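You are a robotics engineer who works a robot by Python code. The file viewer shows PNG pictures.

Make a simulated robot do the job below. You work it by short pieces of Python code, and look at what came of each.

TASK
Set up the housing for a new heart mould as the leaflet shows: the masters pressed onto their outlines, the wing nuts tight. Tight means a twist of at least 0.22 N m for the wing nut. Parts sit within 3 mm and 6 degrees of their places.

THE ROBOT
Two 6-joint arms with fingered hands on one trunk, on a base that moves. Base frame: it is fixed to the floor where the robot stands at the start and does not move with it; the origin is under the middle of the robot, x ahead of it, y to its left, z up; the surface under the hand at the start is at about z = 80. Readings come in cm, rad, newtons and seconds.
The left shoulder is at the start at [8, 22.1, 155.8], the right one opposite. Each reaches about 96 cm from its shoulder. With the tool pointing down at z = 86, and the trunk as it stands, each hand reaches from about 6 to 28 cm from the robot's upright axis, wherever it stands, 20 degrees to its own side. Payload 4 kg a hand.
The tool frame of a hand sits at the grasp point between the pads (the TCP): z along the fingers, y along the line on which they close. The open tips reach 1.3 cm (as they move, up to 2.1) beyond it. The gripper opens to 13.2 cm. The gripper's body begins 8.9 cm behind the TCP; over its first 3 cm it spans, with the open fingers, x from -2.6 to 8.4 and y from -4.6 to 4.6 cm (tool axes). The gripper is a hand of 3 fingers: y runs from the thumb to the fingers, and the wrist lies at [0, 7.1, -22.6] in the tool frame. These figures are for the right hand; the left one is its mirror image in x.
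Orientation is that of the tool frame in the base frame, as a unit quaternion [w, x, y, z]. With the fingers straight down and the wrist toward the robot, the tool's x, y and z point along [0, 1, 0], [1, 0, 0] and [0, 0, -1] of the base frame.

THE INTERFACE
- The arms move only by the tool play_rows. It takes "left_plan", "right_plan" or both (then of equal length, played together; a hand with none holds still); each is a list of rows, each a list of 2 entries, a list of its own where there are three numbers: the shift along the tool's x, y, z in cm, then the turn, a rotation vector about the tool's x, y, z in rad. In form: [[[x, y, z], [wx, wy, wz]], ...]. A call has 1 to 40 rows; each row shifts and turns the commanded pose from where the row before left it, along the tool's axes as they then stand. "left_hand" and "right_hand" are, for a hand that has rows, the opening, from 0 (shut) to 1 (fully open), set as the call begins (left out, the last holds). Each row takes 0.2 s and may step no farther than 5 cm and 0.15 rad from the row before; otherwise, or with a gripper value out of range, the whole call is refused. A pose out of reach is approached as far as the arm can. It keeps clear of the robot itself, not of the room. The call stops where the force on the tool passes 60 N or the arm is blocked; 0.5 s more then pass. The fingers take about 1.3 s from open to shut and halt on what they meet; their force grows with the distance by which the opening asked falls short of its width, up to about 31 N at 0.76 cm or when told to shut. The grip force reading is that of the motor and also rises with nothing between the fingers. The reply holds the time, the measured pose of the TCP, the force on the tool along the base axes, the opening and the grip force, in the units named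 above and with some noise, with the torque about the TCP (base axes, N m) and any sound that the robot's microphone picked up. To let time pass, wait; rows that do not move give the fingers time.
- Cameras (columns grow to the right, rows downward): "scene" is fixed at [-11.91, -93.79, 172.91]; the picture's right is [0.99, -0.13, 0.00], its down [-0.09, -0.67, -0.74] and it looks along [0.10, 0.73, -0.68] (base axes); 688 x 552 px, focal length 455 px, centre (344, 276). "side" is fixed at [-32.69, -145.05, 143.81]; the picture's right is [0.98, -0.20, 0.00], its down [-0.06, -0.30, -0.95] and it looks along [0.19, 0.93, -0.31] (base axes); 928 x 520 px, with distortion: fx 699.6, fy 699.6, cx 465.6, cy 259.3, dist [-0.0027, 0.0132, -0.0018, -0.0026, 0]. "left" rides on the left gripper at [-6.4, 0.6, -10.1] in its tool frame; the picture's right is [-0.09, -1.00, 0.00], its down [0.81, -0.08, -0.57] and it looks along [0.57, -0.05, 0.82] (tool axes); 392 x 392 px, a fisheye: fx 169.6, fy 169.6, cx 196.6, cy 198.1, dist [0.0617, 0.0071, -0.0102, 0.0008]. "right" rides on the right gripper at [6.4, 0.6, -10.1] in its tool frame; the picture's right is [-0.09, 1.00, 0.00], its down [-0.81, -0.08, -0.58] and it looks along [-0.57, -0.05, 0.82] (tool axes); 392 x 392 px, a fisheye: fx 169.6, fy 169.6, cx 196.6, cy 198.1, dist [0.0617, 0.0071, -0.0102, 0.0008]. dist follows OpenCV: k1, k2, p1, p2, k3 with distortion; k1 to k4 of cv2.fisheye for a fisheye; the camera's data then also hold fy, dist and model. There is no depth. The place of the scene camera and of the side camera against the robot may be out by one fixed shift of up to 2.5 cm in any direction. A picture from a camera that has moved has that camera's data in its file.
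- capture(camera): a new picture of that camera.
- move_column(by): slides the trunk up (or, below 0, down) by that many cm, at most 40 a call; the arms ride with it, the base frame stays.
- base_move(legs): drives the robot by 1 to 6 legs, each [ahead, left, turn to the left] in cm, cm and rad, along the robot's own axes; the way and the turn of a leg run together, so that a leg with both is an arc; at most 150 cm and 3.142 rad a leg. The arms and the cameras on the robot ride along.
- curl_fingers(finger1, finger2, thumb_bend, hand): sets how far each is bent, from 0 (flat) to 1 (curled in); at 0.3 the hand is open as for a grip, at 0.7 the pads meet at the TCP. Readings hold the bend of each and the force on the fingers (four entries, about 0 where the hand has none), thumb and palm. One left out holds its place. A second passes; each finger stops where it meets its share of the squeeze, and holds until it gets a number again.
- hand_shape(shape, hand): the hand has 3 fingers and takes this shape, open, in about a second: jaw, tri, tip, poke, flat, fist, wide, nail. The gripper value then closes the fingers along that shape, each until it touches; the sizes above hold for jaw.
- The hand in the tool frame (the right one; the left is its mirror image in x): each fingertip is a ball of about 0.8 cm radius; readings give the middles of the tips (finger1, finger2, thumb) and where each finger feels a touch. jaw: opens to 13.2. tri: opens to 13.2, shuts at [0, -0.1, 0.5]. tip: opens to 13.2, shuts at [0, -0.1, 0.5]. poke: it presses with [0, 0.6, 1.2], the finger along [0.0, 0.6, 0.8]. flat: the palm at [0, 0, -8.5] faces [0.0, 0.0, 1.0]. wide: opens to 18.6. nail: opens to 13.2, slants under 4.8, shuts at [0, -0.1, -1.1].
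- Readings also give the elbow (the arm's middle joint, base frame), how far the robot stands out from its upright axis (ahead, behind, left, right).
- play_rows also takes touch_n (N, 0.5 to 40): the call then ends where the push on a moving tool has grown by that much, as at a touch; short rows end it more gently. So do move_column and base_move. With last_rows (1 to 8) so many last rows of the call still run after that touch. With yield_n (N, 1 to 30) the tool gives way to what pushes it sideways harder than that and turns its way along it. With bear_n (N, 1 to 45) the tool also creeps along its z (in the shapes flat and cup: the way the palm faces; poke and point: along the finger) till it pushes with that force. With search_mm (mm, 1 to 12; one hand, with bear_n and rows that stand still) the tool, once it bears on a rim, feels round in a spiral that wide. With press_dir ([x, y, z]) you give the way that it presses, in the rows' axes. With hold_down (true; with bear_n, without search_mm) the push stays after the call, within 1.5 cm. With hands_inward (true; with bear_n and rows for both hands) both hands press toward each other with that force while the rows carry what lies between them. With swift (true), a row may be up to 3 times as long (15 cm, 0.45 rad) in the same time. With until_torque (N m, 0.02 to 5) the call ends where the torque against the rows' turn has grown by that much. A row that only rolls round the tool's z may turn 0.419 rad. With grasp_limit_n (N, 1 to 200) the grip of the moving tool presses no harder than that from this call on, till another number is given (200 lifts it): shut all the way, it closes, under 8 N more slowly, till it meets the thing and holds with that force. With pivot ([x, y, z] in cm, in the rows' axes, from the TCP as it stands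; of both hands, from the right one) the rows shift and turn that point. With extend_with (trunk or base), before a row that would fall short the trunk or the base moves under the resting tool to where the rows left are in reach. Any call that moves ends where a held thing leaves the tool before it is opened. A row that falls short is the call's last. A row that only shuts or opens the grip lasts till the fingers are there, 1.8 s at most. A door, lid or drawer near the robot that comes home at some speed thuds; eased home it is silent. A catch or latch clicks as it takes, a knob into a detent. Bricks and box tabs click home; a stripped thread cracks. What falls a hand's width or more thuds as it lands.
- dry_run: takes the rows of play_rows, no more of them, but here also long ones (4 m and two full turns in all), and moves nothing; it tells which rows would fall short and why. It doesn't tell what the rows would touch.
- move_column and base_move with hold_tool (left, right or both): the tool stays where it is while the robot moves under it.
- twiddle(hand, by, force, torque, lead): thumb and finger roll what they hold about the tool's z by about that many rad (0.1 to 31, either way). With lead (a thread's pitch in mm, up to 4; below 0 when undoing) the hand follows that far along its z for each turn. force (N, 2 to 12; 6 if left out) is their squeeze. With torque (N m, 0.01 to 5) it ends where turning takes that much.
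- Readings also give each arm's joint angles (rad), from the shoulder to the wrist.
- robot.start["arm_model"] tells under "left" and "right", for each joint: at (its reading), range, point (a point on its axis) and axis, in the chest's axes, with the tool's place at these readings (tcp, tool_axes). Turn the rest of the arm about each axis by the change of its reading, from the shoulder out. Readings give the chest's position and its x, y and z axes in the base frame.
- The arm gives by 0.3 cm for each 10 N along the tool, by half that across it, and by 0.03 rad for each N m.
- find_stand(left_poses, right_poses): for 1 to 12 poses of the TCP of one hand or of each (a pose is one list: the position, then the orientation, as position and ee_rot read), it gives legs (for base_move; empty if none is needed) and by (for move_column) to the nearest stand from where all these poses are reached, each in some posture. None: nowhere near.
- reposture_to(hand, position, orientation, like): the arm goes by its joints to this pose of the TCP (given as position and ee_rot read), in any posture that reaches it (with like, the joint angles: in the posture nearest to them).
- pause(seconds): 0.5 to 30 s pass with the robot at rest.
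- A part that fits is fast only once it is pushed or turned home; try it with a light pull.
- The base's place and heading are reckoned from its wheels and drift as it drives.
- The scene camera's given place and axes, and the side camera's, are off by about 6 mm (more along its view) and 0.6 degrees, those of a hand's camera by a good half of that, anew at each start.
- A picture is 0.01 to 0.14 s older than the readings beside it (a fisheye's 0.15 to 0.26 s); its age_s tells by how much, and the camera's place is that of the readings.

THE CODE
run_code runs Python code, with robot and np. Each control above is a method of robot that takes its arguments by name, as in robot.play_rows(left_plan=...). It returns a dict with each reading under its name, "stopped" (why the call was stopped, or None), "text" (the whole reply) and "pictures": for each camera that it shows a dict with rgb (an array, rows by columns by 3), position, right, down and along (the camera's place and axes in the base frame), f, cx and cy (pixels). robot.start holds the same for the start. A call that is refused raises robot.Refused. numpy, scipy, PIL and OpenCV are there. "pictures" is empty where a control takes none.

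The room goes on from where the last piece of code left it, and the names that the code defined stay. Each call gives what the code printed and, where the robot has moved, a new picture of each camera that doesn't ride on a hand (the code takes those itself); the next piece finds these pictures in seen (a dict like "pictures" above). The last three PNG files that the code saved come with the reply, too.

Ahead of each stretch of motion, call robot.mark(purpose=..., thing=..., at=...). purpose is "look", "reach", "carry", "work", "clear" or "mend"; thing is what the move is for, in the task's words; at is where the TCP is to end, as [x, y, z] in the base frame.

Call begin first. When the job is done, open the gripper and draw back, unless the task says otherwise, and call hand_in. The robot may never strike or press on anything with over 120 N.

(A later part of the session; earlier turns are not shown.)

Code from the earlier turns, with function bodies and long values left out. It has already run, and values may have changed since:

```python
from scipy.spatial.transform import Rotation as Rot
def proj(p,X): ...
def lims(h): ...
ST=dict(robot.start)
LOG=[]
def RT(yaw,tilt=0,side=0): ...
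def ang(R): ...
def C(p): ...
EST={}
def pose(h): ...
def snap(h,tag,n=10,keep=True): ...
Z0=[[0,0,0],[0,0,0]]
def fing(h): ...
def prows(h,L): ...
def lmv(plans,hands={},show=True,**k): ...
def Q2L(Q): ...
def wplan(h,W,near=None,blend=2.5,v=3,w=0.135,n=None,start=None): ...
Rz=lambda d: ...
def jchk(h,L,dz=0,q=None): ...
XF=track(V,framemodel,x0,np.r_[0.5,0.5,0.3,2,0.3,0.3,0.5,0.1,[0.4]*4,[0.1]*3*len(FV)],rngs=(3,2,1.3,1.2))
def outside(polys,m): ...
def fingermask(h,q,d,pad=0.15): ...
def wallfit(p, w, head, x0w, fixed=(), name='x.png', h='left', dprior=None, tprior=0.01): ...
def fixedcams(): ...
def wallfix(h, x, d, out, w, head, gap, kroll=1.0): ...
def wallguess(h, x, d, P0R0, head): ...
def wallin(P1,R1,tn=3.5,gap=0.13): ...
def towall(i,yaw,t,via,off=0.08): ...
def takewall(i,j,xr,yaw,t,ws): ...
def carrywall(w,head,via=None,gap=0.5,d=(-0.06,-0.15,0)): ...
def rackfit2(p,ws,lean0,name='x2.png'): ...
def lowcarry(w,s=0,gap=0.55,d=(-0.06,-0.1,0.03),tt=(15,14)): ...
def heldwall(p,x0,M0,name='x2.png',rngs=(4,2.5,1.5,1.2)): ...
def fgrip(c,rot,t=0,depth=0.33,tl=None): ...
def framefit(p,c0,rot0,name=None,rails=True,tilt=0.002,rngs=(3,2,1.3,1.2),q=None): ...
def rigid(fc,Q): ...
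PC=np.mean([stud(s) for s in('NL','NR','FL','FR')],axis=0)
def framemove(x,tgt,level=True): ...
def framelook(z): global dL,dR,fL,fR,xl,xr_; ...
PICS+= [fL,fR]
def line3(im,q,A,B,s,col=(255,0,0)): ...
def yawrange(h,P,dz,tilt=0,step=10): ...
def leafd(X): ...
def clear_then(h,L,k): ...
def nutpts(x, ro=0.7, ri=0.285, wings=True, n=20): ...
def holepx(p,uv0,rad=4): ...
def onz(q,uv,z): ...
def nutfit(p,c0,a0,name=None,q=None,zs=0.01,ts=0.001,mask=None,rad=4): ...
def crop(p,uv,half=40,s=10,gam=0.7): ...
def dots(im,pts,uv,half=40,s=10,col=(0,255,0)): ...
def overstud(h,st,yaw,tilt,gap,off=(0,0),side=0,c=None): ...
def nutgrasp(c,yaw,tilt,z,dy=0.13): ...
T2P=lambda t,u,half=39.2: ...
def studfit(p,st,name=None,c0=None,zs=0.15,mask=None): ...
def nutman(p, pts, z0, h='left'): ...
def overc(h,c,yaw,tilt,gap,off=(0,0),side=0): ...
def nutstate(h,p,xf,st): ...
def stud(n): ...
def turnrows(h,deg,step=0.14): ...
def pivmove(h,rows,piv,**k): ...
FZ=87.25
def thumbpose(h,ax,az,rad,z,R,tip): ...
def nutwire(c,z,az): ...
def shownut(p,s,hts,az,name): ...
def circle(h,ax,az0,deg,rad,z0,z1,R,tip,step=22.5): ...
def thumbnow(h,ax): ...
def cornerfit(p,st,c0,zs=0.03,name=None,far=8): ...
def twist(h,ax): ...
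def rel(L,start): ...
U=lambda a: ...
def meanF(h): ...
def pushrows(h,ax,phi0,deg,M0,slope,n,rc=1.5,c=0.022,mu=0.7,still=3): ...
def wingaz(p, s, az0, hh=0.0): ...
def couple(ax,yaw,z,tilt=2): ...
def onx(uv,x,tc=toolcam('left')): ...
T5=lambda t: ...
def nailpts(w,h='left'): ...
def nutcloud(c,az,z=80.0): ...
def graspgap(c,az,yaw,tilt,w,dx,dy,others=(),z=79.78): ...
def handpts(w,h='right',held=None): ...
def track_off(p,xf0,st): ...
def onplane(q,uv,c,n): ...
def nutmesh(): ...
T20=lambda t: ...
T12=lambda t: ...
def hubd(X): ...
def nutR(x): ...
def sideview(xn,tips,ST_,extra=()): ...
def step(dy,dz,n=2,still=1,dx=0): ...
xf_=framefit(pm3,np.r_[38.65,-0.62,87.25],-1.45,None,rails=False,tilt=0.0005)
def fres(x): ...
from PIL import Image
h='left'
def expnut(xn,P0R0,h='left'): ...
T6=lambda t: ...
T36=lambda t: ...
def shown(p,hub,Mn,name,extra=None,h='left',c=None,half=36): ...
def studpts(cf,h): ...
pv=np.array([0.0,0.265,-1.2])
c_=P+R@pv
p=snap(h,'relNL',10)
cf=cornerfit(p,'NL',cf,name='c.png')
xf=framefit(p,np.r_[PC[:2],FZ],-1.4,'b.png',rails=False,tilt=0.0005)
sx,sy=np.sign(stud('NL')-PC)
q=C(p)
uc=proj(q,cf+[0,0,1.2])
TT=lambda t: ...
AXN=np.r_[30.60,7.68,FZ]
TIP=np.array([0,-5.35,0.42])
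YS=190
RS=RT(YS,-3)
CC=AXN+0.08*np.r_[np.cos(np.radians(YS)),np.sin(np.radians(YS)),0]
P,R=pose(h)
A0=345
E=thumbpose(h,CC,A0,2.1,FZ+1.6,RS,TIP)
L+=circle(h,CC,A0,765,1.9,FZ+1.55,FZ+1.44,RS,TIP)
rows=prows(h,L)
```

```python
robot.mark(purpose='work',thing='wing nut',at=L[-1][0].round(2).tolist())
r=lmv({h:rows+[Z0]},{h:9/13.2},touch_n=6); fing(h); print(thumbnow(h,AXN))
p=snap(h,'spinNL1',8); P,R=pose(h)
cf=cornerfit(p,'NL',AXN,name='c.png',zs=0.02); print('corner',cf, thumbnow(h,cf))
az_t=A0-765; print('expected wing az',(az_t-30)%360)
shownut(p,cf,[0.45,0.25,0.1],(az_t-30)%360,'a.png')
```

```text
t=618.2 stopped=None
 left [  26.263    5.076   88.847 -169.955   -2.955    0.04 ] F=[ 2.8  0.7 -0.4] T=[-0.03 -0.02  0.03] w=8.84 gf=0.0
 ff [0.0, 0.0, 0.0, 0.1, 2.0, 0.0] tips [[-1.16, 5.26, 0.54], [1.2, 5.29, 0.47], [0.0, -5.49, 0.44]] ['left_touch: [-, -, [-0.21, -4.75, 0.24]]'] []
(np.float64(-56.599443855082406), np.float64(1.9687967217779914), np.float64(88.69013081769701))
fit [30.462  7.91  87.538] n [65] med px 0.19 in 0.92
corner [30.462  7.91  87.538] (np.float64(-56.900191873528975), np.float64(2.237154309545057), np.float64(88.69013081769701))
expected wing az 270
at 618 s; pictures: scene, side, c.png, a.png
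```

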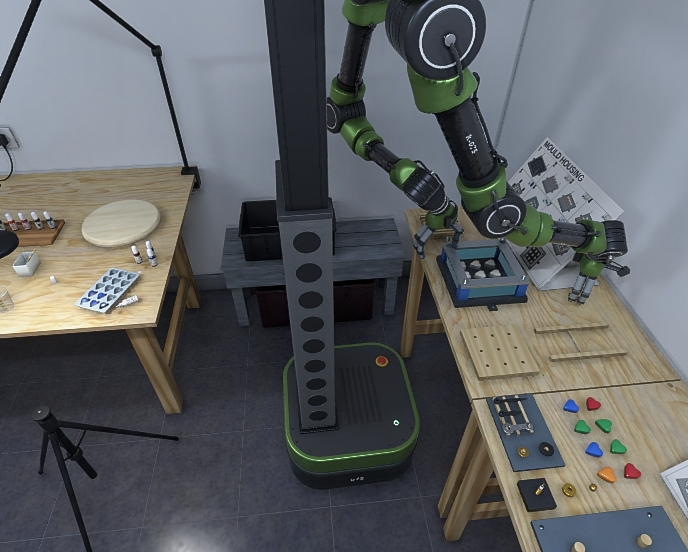

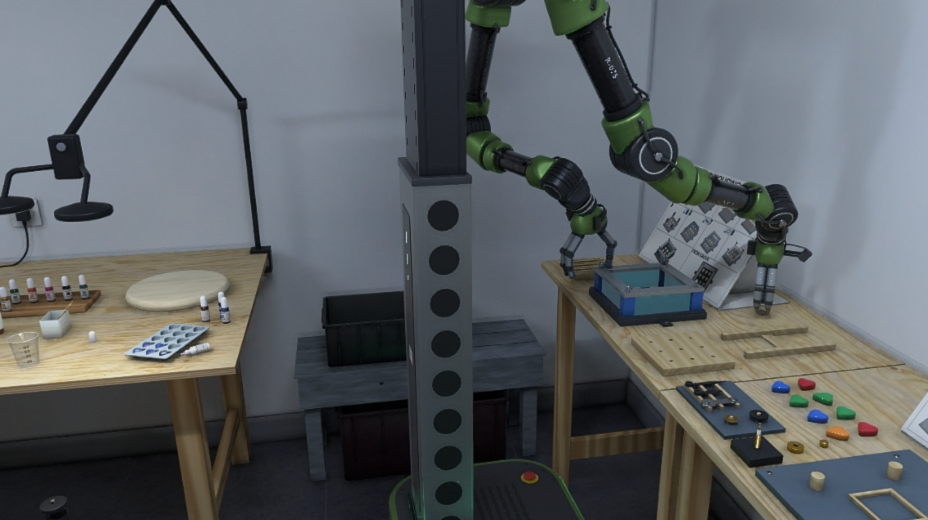

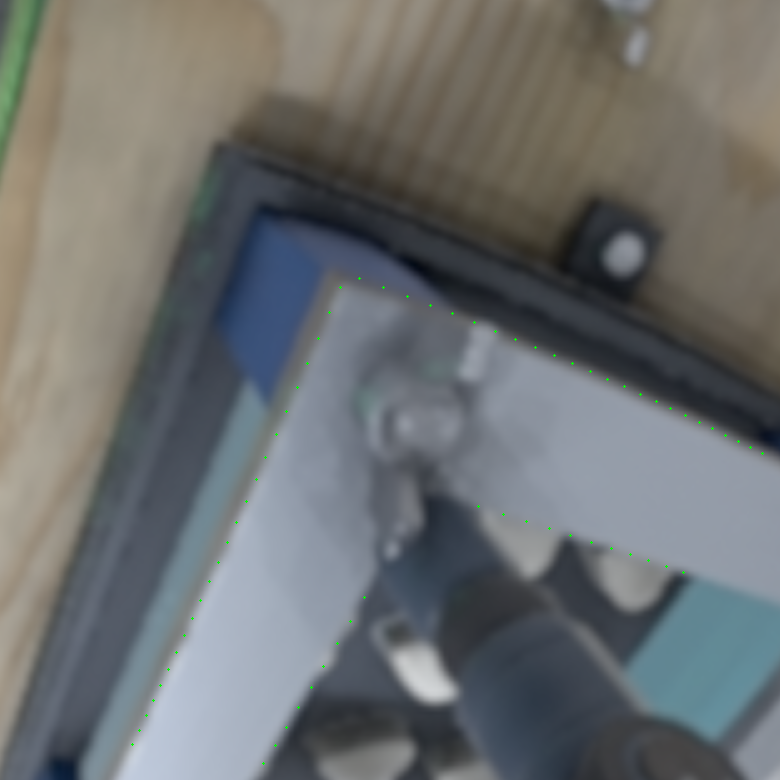

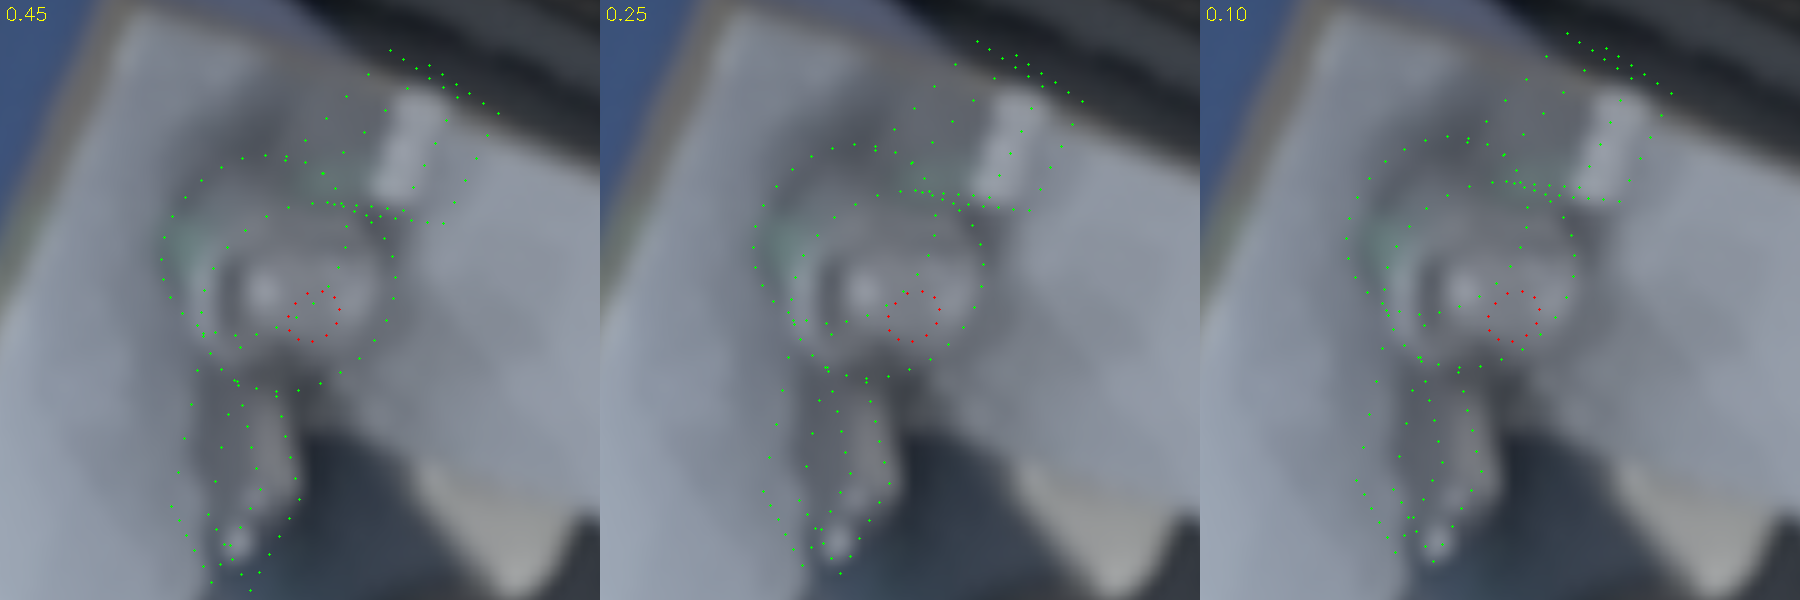

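```python
xf=framefit(p,np.r_[PC[:2],FZ],-1.4,'b.png',rails=False,tilt=0.05); print(xf)
for pp in PICS[-30:]:
    if pp['hand']=='left':
        try:
            x=framefit(pp,np.r_[PC[:2],FZ],-1.4,None,rails=False,tilt=0.05); print(pp['tag'],ang(pp['tcp'][1]).round(0),pp['tcp'][0].round(1),x.round(3))
        except Exception as e: print(pp['tag'],e)
```

```text
fit [38.635 -0.603 87.234 -0.002  0.002 -1.228] n [113] med px 0.22 in 0.89
[38.635 -0.603 87.234 -0.002  0.002 -1.228]
fit [38.6   -0.724 87.142 -0.012 -0.002 -1.042] n [77] med px 0.26 in 0.91
tightFL3 [65. -3. -0.] [48.2 14.4 88.7] [38.6   -0.724 87.142 -0.012 -0.002 -1.042]
fit [38.76  -0.706 87.184 -0.002  0.006 -1.095] n [119] med px 0.25 in 0.9
cplFL0 [151.   2.   0.] [47.2  7.8 89.4] [38.76  -0.706 87.184 -0.002  0.006 -1.095]
fit [38.617 -0.654 87.278 -0.006  0.003 -1.556] n [117] med px 0.23 in 0.86
cplFL1 [151.   2.  -0.] [47.4  7.9 88.5] [38.617 -0.654 87.278 -0.006  0.003 -1.556]
fit [38.693 -0.57  87.334  0.005  0.    -1.793] n [108] med px 0.21 in 0.84
cplFL2 [154.   2.  -0.] [47.3  8.  87.5] [38.693 -0.57  87.334  0.005  0.    -1.793]
fit [38.762 -0.852 87.261  0.002  0.001  0.294] n [110] med px 0.26 in 0.85
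cplFL3 [101.   2.   0.] [47.6  7.5 87.4] [38.762 -0.852 87.261  0.002  0.001  0.294]
fit [38.537 -0.627 87.192  0.004 -0.005 -1.38 ] n [109] med px 0.21 in 0.87
cplFL4 [96.  2.  0.] [47.6  7.5 87.3] [38.537 -0.627 87.192  0.004 -0.005 -1.38 ]
fit [38.71  -0.679 87.206 -0.002  0.002 -1.04 ] n [19] med px 0.05 in 1.0
hovL2n [-100.    4.    0.] [30.9 16.5 83. ] [38.71  -0.679 87.206 -0.002  0.002 -1.04 ]
fit [38.696 -0.611 87.386  0.005 -0.018 -1.153] n [16] med px 0.29 in 0.88
atL2 [-98.   4.  -0.] [30.9 16.4 80.6] [38.696 -0.611 87.386  0.005 -0.018 -1.153]
fit [38.77  -0.953 87.291 -0.013  0.013 -1.626] n [12] med px 0.2 in 0.75
standL2 [-98.   4.   0.] [30.9 16.  79.9] [38.77  -0.953 87.291 -0.013  0.013 -1.626]
fit [38.578 -0.659 86.636 -0.002  0.089 -1.363] n [9] med px 0.16 in 0.78
gripL2 [-98.   4.   0.] [30.9 16.  79.8] [38.578 -0.659 86.636 -0.002  0.089 -1.363]
fit [37.828 -0.661 87.758  0.029  0.002 -0.722] n [16] med px 0.11 in 0.88
liftL2 [-98.   4.   0.] [30.8 16.  83. ] [37.828 -0.661 87.758  0.029  0.002 -0.722]
fit [38.611 -0.559 87.254  0.004  0.012 -0.943] n [119] med px 0.24 in 0.83
hovStNL [-135.   -4.   -0.] [30.4  7.4 89.7] [38.611 -0.559 87.254  0.004  0.012 -0.943]
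fit [38.596 -0.63  87.323  0.006  0.001 -1.644] n [114] med px 0.25 in 0.84
hovStNL2 [-135.   -3.    0.] [30.8  7.8 89.6] [38.596 -0.63  87.323  0.006  0.001 -1.644]
fit [38.669 -0.643 87.297  0.003  0.002 -1.343] n [115] med px 0.29 in 0.84
dropNL [-135.   -3.    0.] [30.8  7.8 89.6] [38.669 -0.643 87.297  0.003  0.002 -1.343]
fit [38.681 -0.656 87.27   0.001 -0.    -1.392] n [114] med px 0.26 in 0.86
dropNL2 [-135.   -3.    0.] [30.8  7.8 89.6] [38.681 -0.656 87.27   0.001 -0.    -1.392]
fit [38.614 -0.62  87.262  0.001  0.003 -1.273] n [113] med px 0.25 in 0.85
mend1 [-135.   -3.    0.] [30.8  7.8 89.5] [38.614 -0.62  87.262  0.001  0.003 -1.273]
fit [38.575 -0.551 87.267  0.002  0.003 -1.368] n [116] med px 0.3 in 0.84
mend2 [-135.   -3.    0.] [30.6  7.6 89.5] [38.575 -0.551 87.267  0.002  0.003 -1.368]
fit [38.554 -0.566 87.104 -0.005 -0.001 -1.554] n [116] med px 0.24 in 0.82
mend3 [-135.   -3.   -0.] [30.3  7.4 89.3] [38.554 -0.566 87.104 -0.005 -0.001 -1.554]
fit [38.5   -0.527 87.314  0.009  0.002 -0.843] n [109] med px 0.32 in 0.85
mend4 [-135.   -3.   -0.] [30.5  7.6 89.7] [38.5   -0.527 87.314  0.009  0.002 -0.843]
fit [38.738 -0.555 87.227  0.003  0.013 -1.092] n [124] med px 0.26 in 0.8
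mend5 [-135.   -3.    0.] [30.5  7.6 89.5] [38.738 -0.555 87.227  0.003  0.013 -1.092]
fit [38.788 -0.549 87.213 -0.001  0.015 -1.502] n [122] med px 0.23 in 0.8
regrip0 [-135.   -3.    0.] [30.5  7.6 89.5] [38.788 -0.549 87.213 -0.001  0.015 -1.502]
fit [38.654 -0.578 87.363 -0.004  0.009 -1.759] n [120] med px 0.22 in 0.88
regrip1 [-135.    1.    0.] [30.5  7.7 88.9] [38.654 -0.578 87.363 -0.004  0.009 -1.759]
fit [38.674 -0.51  87.11  -0.002  0.007 -1.566] n [123] med px 0.21 in 0.88
regrip2 [-135.    1.    0.] [30.5  7.7 88.2] [38.674 -0.51  87.11  -0.002  0.007 -1.566]
fit [38.404 -0.462 87.345  0.007  0.002 -0.793] n [121] med px 0.22 in 0.84
regrip3 [-135.    1.    0.] [30.5  7.8 88.2] [38.404 -0.462 87.345  0.007  0.002 -0.793]
fit [38.702 -0.671 87.147 -0.     0.008 -0.77 ] n [127] med px 0.28 in 0.78
overNL [-135.    6.    0.] [30.7  7.9 88.4] [38.702 -0.671 87.147 -0.     0.008 -0.77 ]
fit [38.484 -0.502 87.344  0.003  0.007 -1.355] n [121] med px 0.21 in 0.88
onNL [-135.    6.    0.] [30.7  8.  88. ] [38.484 -0.502 87.344  0.003  0.007 -1.355]
fit [38.72  -0.585 87.162 -0.001  0.009 -1.548] n [125] med px 0.18 in 0.86
onNL [-135.    6.    0.] [30.8  8.  87. ] [38.72  -0.585 87.162 -0.001  0.009 -1.548]
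fit [38.562 -0.695 87.29   0.001  0.003 -1.725] n [129] med px 0.19 in 0.91
startNL [163.   6.   0.] [30.8  7.7 87. ] [38.562 -0.695 87.29   0.001  0.003 -1.725]
fit [38.628 -0.949 87.217 -0.014  0.015 -1.287] n [115] med px 0.3 in 0.83
relNL [163.   0.  -0.] [30.9  7.7 88.3] [38.628 -0.949 87.217 -0.014  0.015 -1.287]
fit [38.635 -0.603 87.234 -0.002  0.002 -1.228] n [113] med px 0.22 in 0.89
spinNL1 [-170.   -3.    0.] [26.3  5.1 88.8] [38.635 -0.603 87.234 -0.002  0.002 -1.228]
at 618 s; pictures: b.png
```

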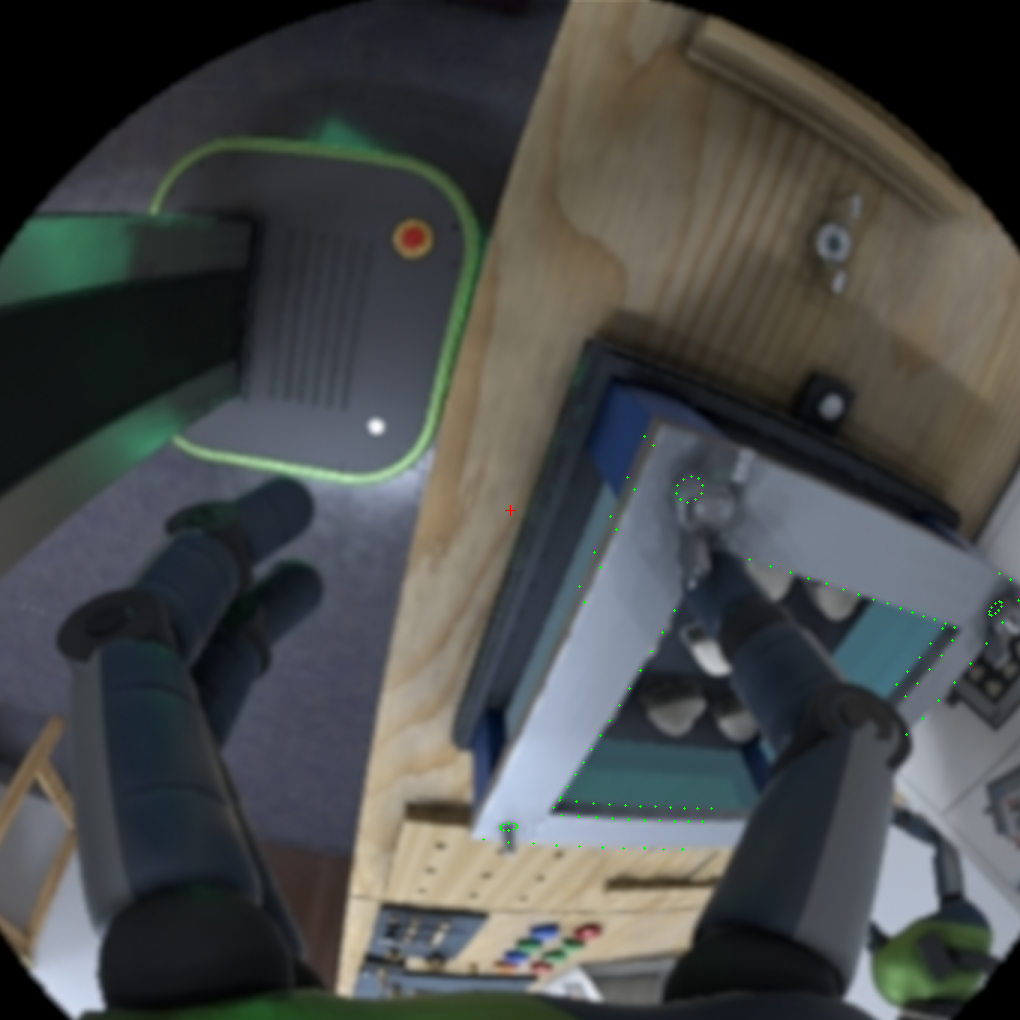

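```python
A1=A0-765
L=circle(h,CC,A1,810,1.9,FZ+1.44,FZ+1.33,RS,TIP)
P,R=pose(h); EST[h]=(thumbpose(h,CC,A1,1.9/np.cos(np.radians(11.25))**0.67,FZ+1.44,RS,TIP)[0],RS); print('commanded - measured',EST[h][0]-P)
robot.mark(purpose='work',thing='wing nut',at=L[-1][0].round(2).tolist())
t0=ST['t']
r=lmv({h:prows(h,L)+[Z0]},touch_n=6); fing(h); print(thumbnow(h,AXN)); print(r['text'][:300]); twist(h,AXN)
p=snap(h,'spinNL2',8)
shownut(p,AXN,[0.1,0.0],(thumbnow(h,AXN)[0]-28)%360,'a.png')
```

```text
commanded - measured [-0.062 -0.009 -0.017]
t=629.1 stopped=stopped in row 34 (left hand): the force on the tool changed by as much as was asked; the commanded pose now lies on the row's line, as far along as the tool got
 left [  26.083    4.863   88.834 -169.989   -3.084    0.145] F=[ 3.9  0.8 -1.6] T=[-0.01 -0.02  0.  ] w=8.77 gf=0.0
 ff [0.0, 0.0, 0.0, 0.0, 3.5, 0.0] tips [[-1.16, 5.26, 0.54], [1.2, 5.29, 0.47], [-0.03, -5.3, 0.39]] ['left_touch: [-, -, [-0.4, -4.76, 0.35]]'] []
(np.float64(-69.14955536188975), np.float64(1.9957877462079074), np.float64(88.72934877755785))
t: 629.1
left_position: [26.12, 4.77, 88.84]
left_ee_rot: [-0.02, 0.766, -0.643, 0.018]
left_contact_force: [3.9, 0.8, -1.6]
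left_wrist_torque: [-0.01, -0.02, 0.0]
left_width: 8.77
left_finger_force: 0.0
left_shape: nail
left_bend: [0.43, 0.43, 0.44]
left_finger forces: [0.0, 0.0, 0.0, 0.0, 3.5, 0.0
twist by wrist 0.074 | touch 2 r=1.60 az=274 z=88.74 twist by F 0.063 |F|=4.3 []
at 629 s; pictures: scene, side, a.png
```

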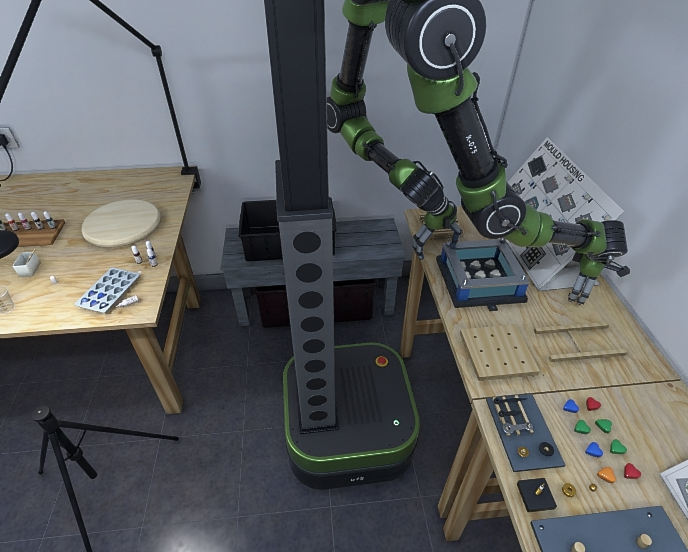

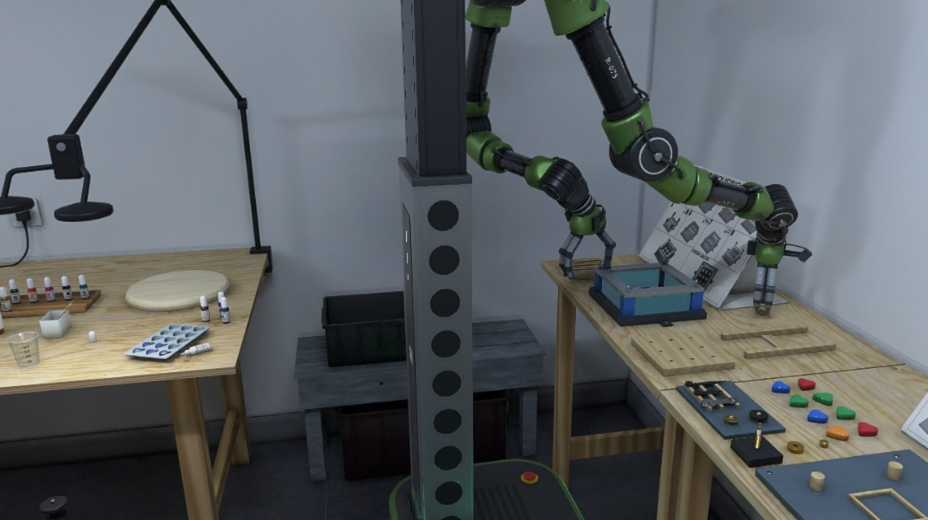

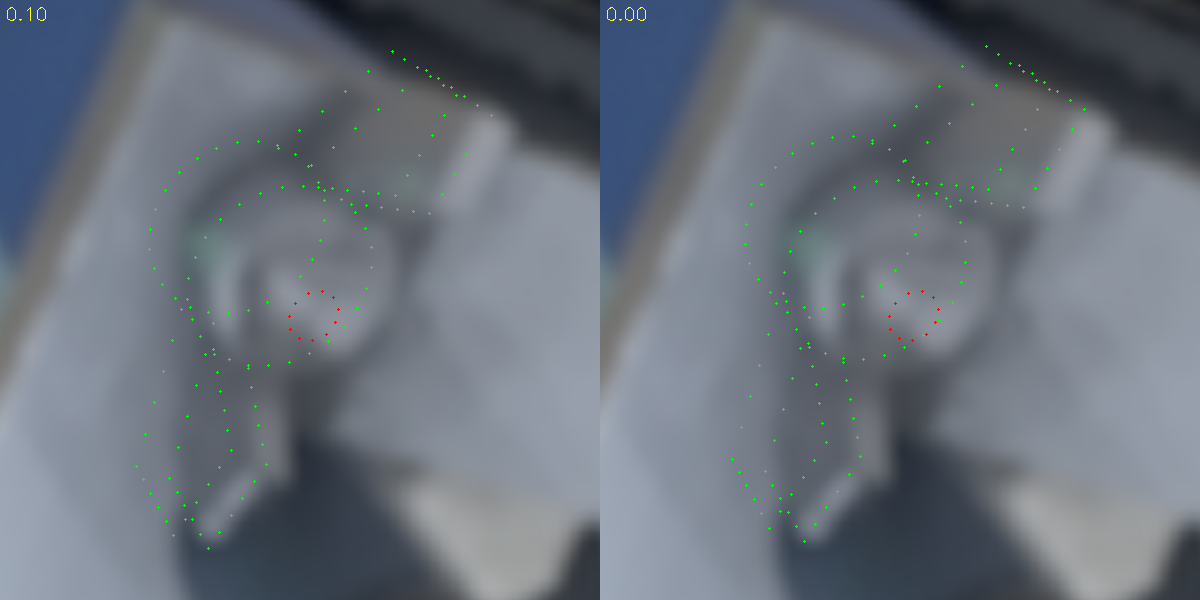

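```python
az0=thumbnow(h,CC)[0]
L=circle(h,CC,az0,25,1.85,FZ+1.33,FZ+1.3,RS,TIP,step=9)
robot.mark(purpose='work',thing='wing nut',at=L[-1][0].round(2).tolist())
r=lmv({h:prows(h,L)+[Z0]},touch_n=12); fing(h); print(thumbnow(h,AXN)); twist(h,AXN)
p=snap(h,'spinNL3',8)
q=C(p); uc=proj(q,AXN+[0,0,1.0]); Image.fromarray(crop(p,uc,36,12,gam=0.7)).save('a.png')
```

```text
t=630.5 stopped=None
 left [  25.214    4.793   88.697 -170.255   -3.151    0.158] F=[ 8.9 -0.3  1.1] T=[-0.02  0.04 -0.1 ] w=9.11 gf=0.0
 ff [0.0, 0.0, 0.1, 0.1, 7.1, 0.0] tips [[-1.16, 5.26, 0.54], [1.2, 5.29, 0.47], [0.0, -5.74, 0.43]] ['left_touch: [-, -, [-0.35, -5.21, 0.09]]'] []
(np.float64(-81.505854934552), np.float64(1.9357023440082153), np.float64(88.58324906191729))
twist by wrist 0.173 | touch 2 r=1.69 az=259 z=88.89 twist by F 0.149 |F|=9.0 []
at 631 s; pictures: scene, side, a.png
```

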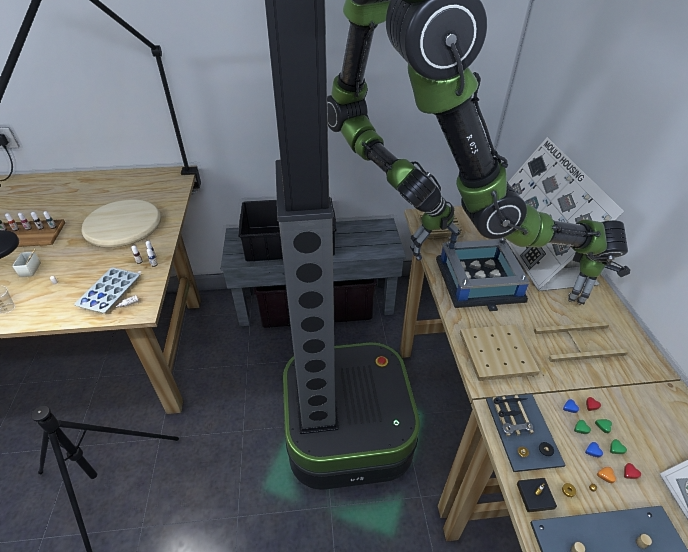

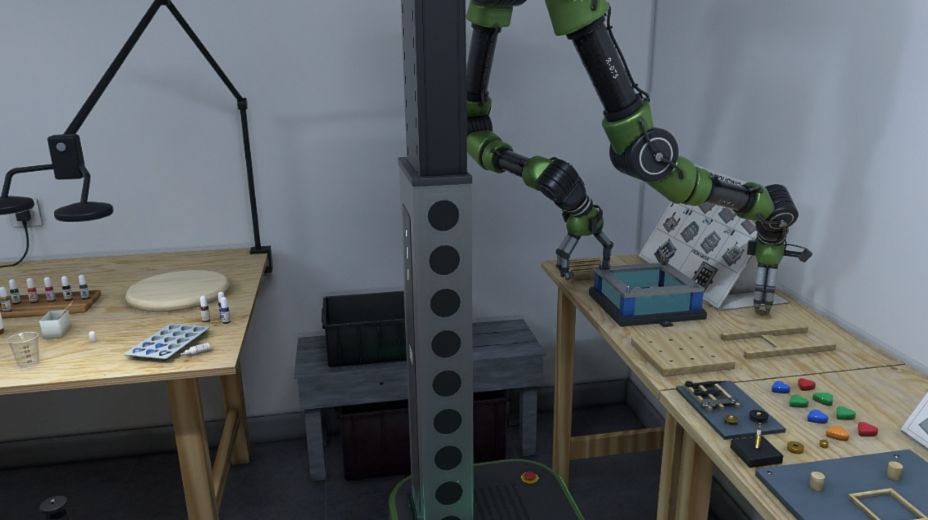

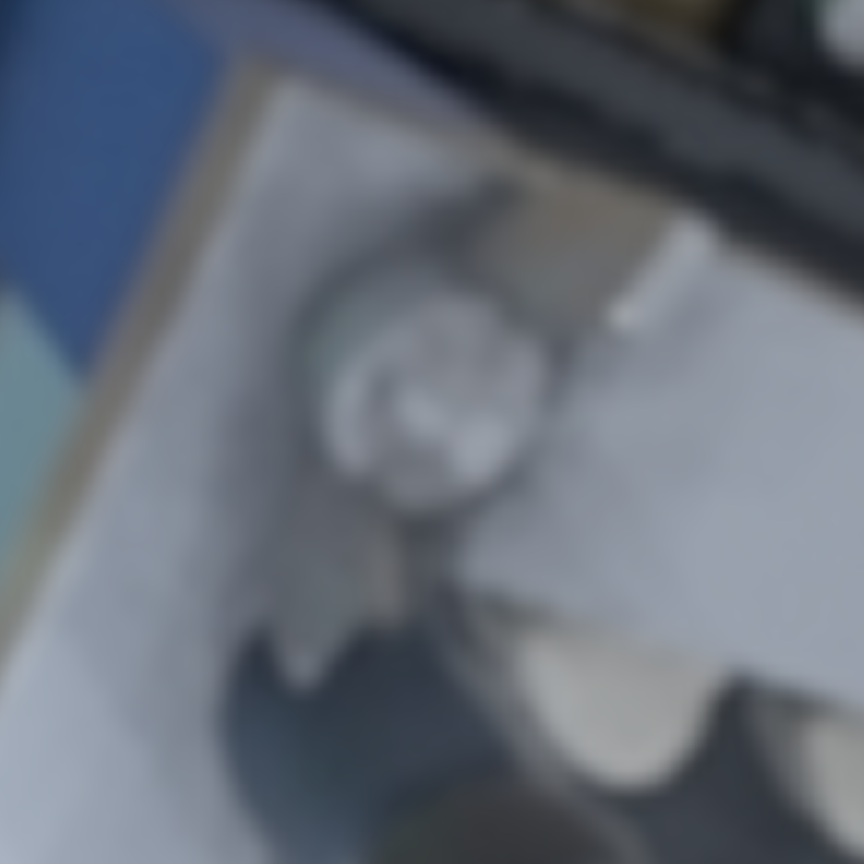

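```python
TT=lambda t:uc+np.array(t,float)/12-36
w1=onz(q,TT((665,275)),FZ+1.72); wa=onz(q,TT((622,322)),FZ+1.72); wb=onz(q,TT((705,230)),FZ+1.72); hb=onz(q,TT((435,400)),FZ+0.88); st_=onz(q,TT((440,425)),FZ+1.57)
print(w1,wa,wb,hb,st_); 
for c in (hb,AXN): print(np.degrees(np.arctan2(*(w1-c)[1::-1])),np.linalg.norm((w1-c)[:2]))
print(np.degrees(np.arctan2(*(wb-wa)[1::-1])))
shownut(p,np.r_[hb[:2],FZ],[0.0],np.degrees(np.arctan2(*(w1-hb)[1::-1])),'a.png')
for l in LOG:
    if 556<l['t']<572: print(round(l['t'],1),l['left_position'],np.round(ang(Rot.from_quat(np.roll(l['left_ee_rot'],-1)).as_matrix()),1),l['left_width'],l['left_finger forces'],l['left_contact_force'],l['left_wrist_torque'],l['stopped'])
```

```text
[31.049  9.222 88.97 ] [30.927  8.88  88.97 ] [31.161  9.546 88.97 ] [30.598  7.843 88.13 ] [30.215  7.918 88.82 ]
71.87272341729637 1.4513065262447509
73.75413721421951 1.6064153268737982
70.613970650544
556.5 [48.27, 14.43, 88.62] [64.8 -2.7 -0. ] 8.91 [0.1, 0.0, 0.0, 0.0, 2.2, 0.1] [0.5, 2.9, 0.2] [-0.03, 0.0, -0.06] None
559.9 [47.13, 7.89, 89.44] [150.9   1.7   0.3] 1.79 [0.0, 0.0, 0.0, 0.1, 0.0, 0.1] [-0.3, 0.1, -0.2] [0.01, 0.0, -0.01] None
561.4 [47.45, 7.93, 88.55] [151.1   2.   -0.1] 1.54 [0.0, 1.9, 0.0, 0.0, 0.5, 0.0] [-0.5, -1.2, 1.9] [0.02, 0.0, 0.03] stopped in row 5 (left hand): the force on the tool changed by as much as was asked; the commanded pose now lies on the row's line, as far along as the tool got
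563.2 [47.27, 8.02, 87.42] [154.4   2.2  -0.2] 1.51 [0.1, 1.3, 0.0, 0.0, 1.8, 0.0] [-0.9, 0.6, 1.6] [0.02, -0.03, 0.09] None
568.0 [47.56, 7.52, 87.34] [100.9   2.    0.4] 1.41 [0.1, 4.7, 0.0, 0.0, 5.3, 0.0] [0.6, 0.3, 0.8] [0.0, 0.02, 0.13] stopped in row 10 (left hand): the torque grew by the amount asked; the commanded pose is now the measured one
569.5 [47.58, 7.49, 87.32] [96.2  2.1  0.5] 1.52 [0.1, 11.5, 0.1, 0.0, 12.1, 0.0] [1.3, 0.3, 0.0] [-0.03, -0.02, 0.4] None
571.0 [47.26, 7.74, 89.33] [99.4  2.6 -0.3] 1.53 [0.0, 0.1, 0.1, 0.0, 0.0, 0.1] [-0.5, -0.1, -0.1] [0.02, -0.02, 0.02] None
at 631 s; pictures: a.png
```

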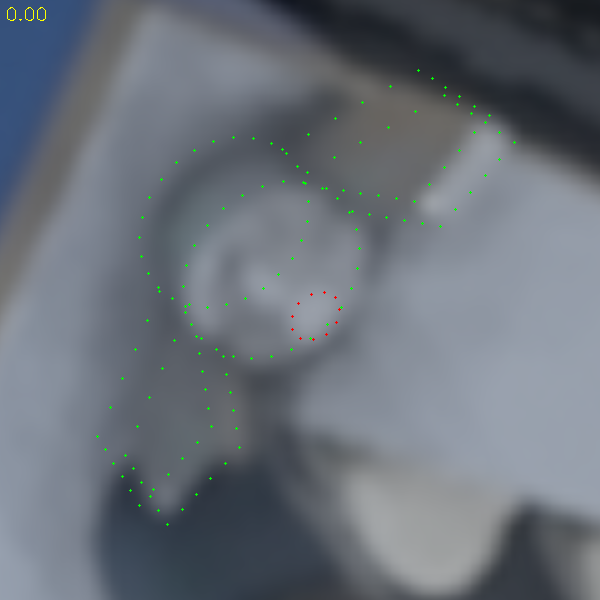

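```python
AXN=np.r_[30.62,7.83,FZ]
for dz in (0,-2,3):
  for tl in (2,5,-1):
    for y in (262,266,270,274):
        L=[couple(AXN,a,FZ+1.4+0*a,tl) for a in np.linspace(195,y,10)]
        print(dz,tl,y,end=' '); jchk(h,L,dz)
print(lims(h))
```

```text
0 2 262 left n 10 bad [] margins [1.061 0.75  0.714 2.198 0.129 1.051] end [-0.772 -0.22   1.712 -0.545 -1.878 -1.005] dq 0.37
0 2 266 left n 10 bad [] margins [1.061 0.75  0.714 2.198 0.097 1.051] end [-0.764 -0.21   1.703 -0.523 -1.91  -0.95 ] dq 0.37
0 2 270 left n 10 bad [] margins [1.061 0.75  0.714 2.198 0.066 1.051] end [-0.755 -0.2    1.695 -0.499 -1.941 -0.894] dq 0.37
0 2 274 left n 10 bad [] margins [1.061 0.75  0.714 2.198 0.037 1.051] end [-0.745 -0.191  1.687 -0.473 -1.97  -0.837] dq 0.37
0 5 262 left n 10 bad [] margins [1.105 0.764 0.714 2.252 0.168 0.983] end [-0.74  -0.238  1.737 -0.511 -1.839 -1.024] dq 0.41
0 5 266 left n 10 bad [] margins [1.105 0.764 0.714 2.253 0.136 0.983] end [-0.733 -0.23   1.73  -0.49  -1.871 -0.967] dq 0.41
0 5 270 left n 10 bad [] margins [1.105 0.764 0.714 2.252 0.106 0.983] end [-0.726 -0.222  1.723 -0.468 -1.901 -0.909] dq 0.41
0 5 274 left n 10 bad [] margins [1.105 0.764 0.714 2.252 0.078 0.983] end [-0.719 -0.214  1.716 -0.444 -1.93  -0.85 ] dq 0.41
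0 -1 262 left n 10 bad [] margins [1.017 0.737 0.716 2.144 0.092 1.122] end [-0.802 -0.2    1.684 -0.579 -1.915 -0.988] dq 0.32
0 -1 266 left n 10 bad [] margins [1.017 0.737 0.716 2.145 0.059 1.122] end [-0.792 -0.189  1.674 -0.555 -1.948 -0.935] dq 0.32
0 -1 270 left n 10 bad [] margins [1.018 0.737 0.716 2.145 0.027 1.122] end [-0.781 -0.178  1.664 -0.53  -1.98  -0.881] dq 0.32
0 -1 274 left n 10 bad [9] margins [ 1.018  0.737  0.716  2.145 -0.002  1.122] end [-0.77  -0.168  1.654 -0.502 -2.01  -0.826] dq 0.32
-2 2 262 left n 10 bad [] margins [1.062 0.739 0.647 2.202 0.08  1.017] end [-0.772 -0.228  1.778 -0.556 -1.927 -1.037] dq 0.37
-2 2 266 left n 10 bad [] margins [1.061 0.739 0.647 2.202 0.047 1.017] end [-0.763 -0.218  1.769 -0.535 -1.96  -0.981] dq 0.37
-2 2 270 left n 10 bad [9] margins [1.061 0.739 0.647 2.202 0.015 1.017] end [-0.755 -0.209  1.761 -0.511 -1.992 -0.924] dq 0.37
-2 2 274 left n 10 bad [9] margins [ 1.061  0.739  0.647  2.201 -0.015  1.017] end [-0.745 -0.2    1.753 -0.486 -2.022 -0.866] dq 0.37
-2 5 262 left n 10 bad [] margins [1.105 0.754 0.648 2.254 0.118 0.952] end [-0.739 -0.246  1.802 -0.519 -1.889 -1.054] dq 0.41
-2 5 266 left n 10 bad [] margins [1.105 0.754 0.648 2.254 0.085 0.952] end [-0.733 -0.238  1.795 -0.499 -1.922 -0.996] dq 0.41
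-2 5 270 left n 10 bad [] margins [1.105 0.754 0.648 2.255 0.055 0.952] end [-0.726 -0.23   1.788 -0.478 -1.952 -0.937] dq 0.41
-2 5 274 left n 10 bad [] margins [1.105 0.754 0.648 2.255 0.026 0.952] end [-0.719 -0.222  1.782 -0.454 -1.981 -0.877] dq 0.41
-2 -1 262 left n 10 bad [] margins [1.018 0.726 0.649 2.148 0.044 1.084] end [-0.802 -0.209  1.751 -0.592 -1.964 -1.023] dq 0.32
-2 -1 266 left n 10 bad [9] margins [1.018 0.726 0.649 2.148 0.01  1.084] end [-0.792 -0.198  1.741 -0.569 -1.998 -0.969] dq 0.32
-2 -1 270 left n 10 bad [9] margins [ 1.018  0.726  0.649  2.149 -0.023  1.084] end [-0.781 -0.187  1.731 -0.544 -2.03  -0.914] dq 0.32
-2 -1 274 left n 10 bad [8, 9] margins [ 1.018  0.726  0.649  2.149 -0.053  1.084] end [-0.77  -0.177  1.721 -0.517 -2.06  -0.858] dq 0.32
3 2 262 left n 10 bad [] margins [1.061 0.771 0.818 2.188 0.204 1.106] end [-0.772 -0.201  1.606 -0.533 -1.803 -0.958] dq 0.37
3 2 266 left n 10 bad [] margins [1.061 0.771 0.818 2.189 0.173 1.106] end [-0.764 -0.192  1.597 -0.51  -1.834 -0.904] dq 0.37
3 2 270 left n 10 bad [] margins [1.061 0.771 0.818 2.189 0.143 1.106] end [-0.755 -0.182  1.589 -0.485 -1.864 -0.85 ] dq 0.37
3 2 274 left n 10 bad [] margins [1.061 0.771 0.818 2.188 0.115 1.106] end [-0.746 -0.173  1.581 -0.458 -1.892 -0.794] dq 0.37
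3 5 262 left n 10 bad [] margins [1.104 0.784 0.818 2.244 0.244 1.032] end [-0.74  -0.221  1.632 -0.501 -1.763 -0.98 ] dq 0.41
3 5 266 left n 10 bad [] margins [1.104 0.784 0.818 2.243 0.213 1.032] end [-0.734 -0.212  1.625 -0.479 -1.794 -0.924] dq 0.41
3 5 270 left n 10 bad [] margins [1.105 0.784 0.818 2.243 0.184 1.032] end [-0.727 -0.204  1.618 -0.456 -1.823 -0.868] dq 0.41
3 5 274 left n 10 bad [] margins [1.105 0.784 0.818 2.244 0.157 1.032] end [-0.719 -0.197  1.611 -0.432 -1.85  -0.811] dq 0.41
3 -1 262 left n 10 bad [] margins [1.017 0.76  0.822 2.131 0.166 1.182] end [-0.802 -0.181  1.577 -0.564 -1.842 -0.938] dq 0.32
3 -1 266 left n 10 bad [] margins [1.017 0.76  0.822 2.131 0.134 1.182] end [-0.792 -0.17   1.567 -0.539 -1.873 -0.886] dq 0.32
3 -1 270 left n 10 bad [] margins [1.017 0.76  0.822 2.132 0.104 1.182] end [-0.782 -0.159  1.557 -0.513 -1.903 -0.834] dq 0.32
3 -1 274 left n 10 bad [] margins [1.018 0.76  0.822 2.132 0.075 1.182] end [-0.77  -0.149  1.547 -0.484 -1.932 -0.78 ] dq 0.32
[[-1.867  1.867]
 [-1.152  2.164]
 [ 0.035  2.566]
 [-2.862  2.862]
 [-2.007  2.007]
 [-3.002  3.002]]
at 631 s; pictures: none, as the robot has not moved
```

```python
P,R=pose(h); YC=268
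def tocouple(h,AX,YC,yaw0,back):
    P,R=pose(h); a=np.radians(back); b=np.array([np.cos(a),np.sin(a),0])
    L1=[(P+b*0.7+[0,0,0.1],R),(P+b*1.2+[0,0,1.2],RT(yaw0+2,-2))]
    H=couple(AX,YC,FZ+3.0)
    c=np.r_[L1[-1][0],yaw0+2,-2,0]
    W=[np.r_[(c[:2]*0.45+H[0][:2]*0.55),FZ+3.6,yaw0+0.4*(YC-yaw0),0,0],np.r_[H[0][:2],FZ+2.9,YC-0.12*(YC-yaw0),2,0],np.r_[H[0],YC,2,0]]
    L2=Q2L(wplan(h,W,start=c,blend=1.0,v=1.5))
    return L1,L2
L1,L2=tocouple(h,AXN,YC,190,-15)
for l in L1+L2: print(l[0].round(2),ang(l[1]).round(1))
print(robot.dry_run(left_plan=prows(h,L1+L2+[couple(AXN,YC,FZ+1.4)]+[couple(AXN,y,FZ+1.4) for y in np.arange(YC-7,170,-7)]))['text'][:400])
```

```text
[25.89  4.61 88.8 ] [-170.3   -3.2    0.2]
[26.37  4.48 89.9 ] [-168.   -2.    0.]
[26.61  4.7  90.01] [-164.5   -1.8    0. ]
[27.05  5.09 90.22] [-158.2   -1.3    0. ]
[27.53  5.53 90.45] [-151.1   -0.8   -0. ]
[28.01  5.97 90.68] [-144.1   -0.4    0. ]
[28.45  6.37 90.82] [-137.1    0.1    0. ]
[28.76  6.64 90.69] [-130.     0.5    0. ]
[29.07  6.92 90.55] [-123.     0.8    0. ]
[29.38  7.2  90.42] [-115.9    1.2    0. ]
[29.69  7.48 90.29] [-108.9    1.6    0. ]
[29.98  7.75 90.13] [-101.9    2.     0. ]
[30.02  7.78 89.51] [-95.5   2.    0. ]
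[30.02  7.78 89.12] [-92.   2.   0.]
every row is in reach
left fingertips at the last pose, as now bent (base frame): [[25.1, 9.9, 87.1], [25.0, 7.5, 87.1], [36.0, 8.2, 86.8]]
at 631 s; pictures: scene, side
```

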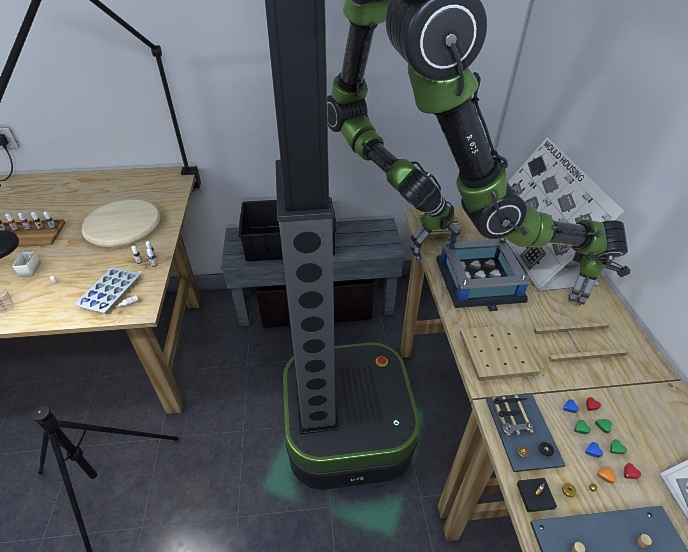

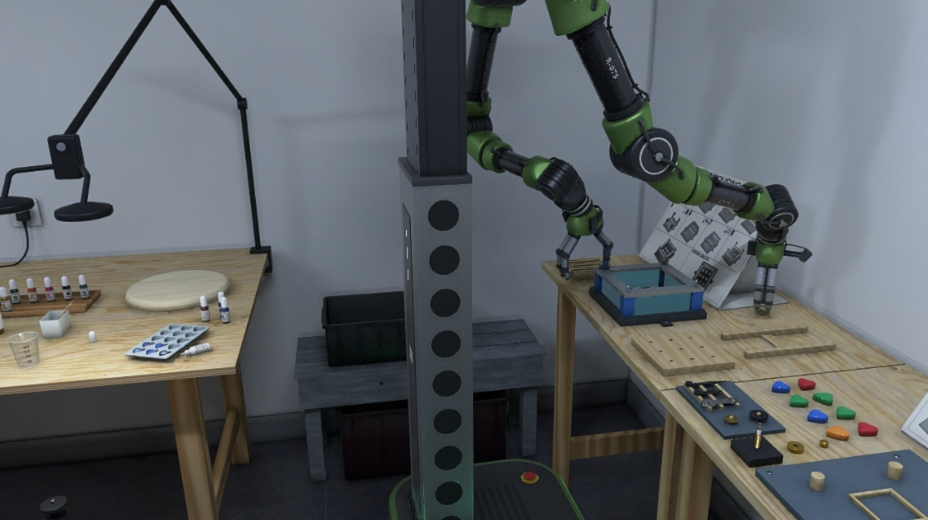

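```python
def tocouple(h,AX,YC,yaw0,back,zh=3.0):
    P,R=pose(h); a=np.radians(back); b=np.array([np.cos(a),np.sin(a),0]); sg=np.sign(YC-yaw0)
    L1=[(P+b*0.7+[0,0,0.2],R),(P+b*1.3+[0,0,1.9],RT(yaw0+3*sg,-2))]
    H=couple(AX,YC,FZ+zh)
    c=np.r_[L1[-1][0],yaw0+3*sg,-2,0]
    W=[np.r_[(c[:2]*0.45+H[0][:2]*0.55),FZ+3.6,yaw0+0.4*(YC-yaw0),0,0],np.r_[H[0][:2],FZ+2.7,YC-0.12*(YC-yaw0),2,0],np.r_[H[0],YC,2,0]]
    L2=Q2L(wplan(h,W,start=c,blend=1.0,v=1.5))
    return L1,L2
L1,L2=tocouple(h,AXN,YC,190,-15)
robot.mark(purpose='reach',thing='wing nut',at=couple(AXN,YC,FZ+1.4)[0].round(2).tolist())
r=lmv({h:L1})
r=lmv({h:prows(h,L2)+[Z0]},{h:1.5/13.2}); fing(h)
p=snap(h,'cplNL0',10); q=C(p); uc=proj(q,AXN+[0,0,1.0]); Image.fromarray(crop(p,uc,36,12,gam=0.7)).save('a.png')
shownut(p,AXN,[0.0],72,'b.png')
```

```text
t=631.5 stopped=None
 left [  26.15     4.638   90.657 -166.761   -1.418   -0.181] F=[-0.3 -0.5  0.5] T=[-0.02  0.05  0.  ] w=8.52 gf=0.1
t=634.3 stopped=None
 left [ 30.082   7.74   89.059 -91.991   1.941   0.231] F=[ 0.1 -0.3 -1. ] T=[ 0.    0.   -0.01] w=1.47 gf=0.0
 ff [0.0, 0.0, 0.0, 0.0, 0.1, 0.0] tips [[-1.2, 1.57, -1.13], [1.21, 1.6, -1.1], [-0.03, -1.73, -1.26]] [] []
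at 634 s; pictures: scene, side, a.png, b.png
```

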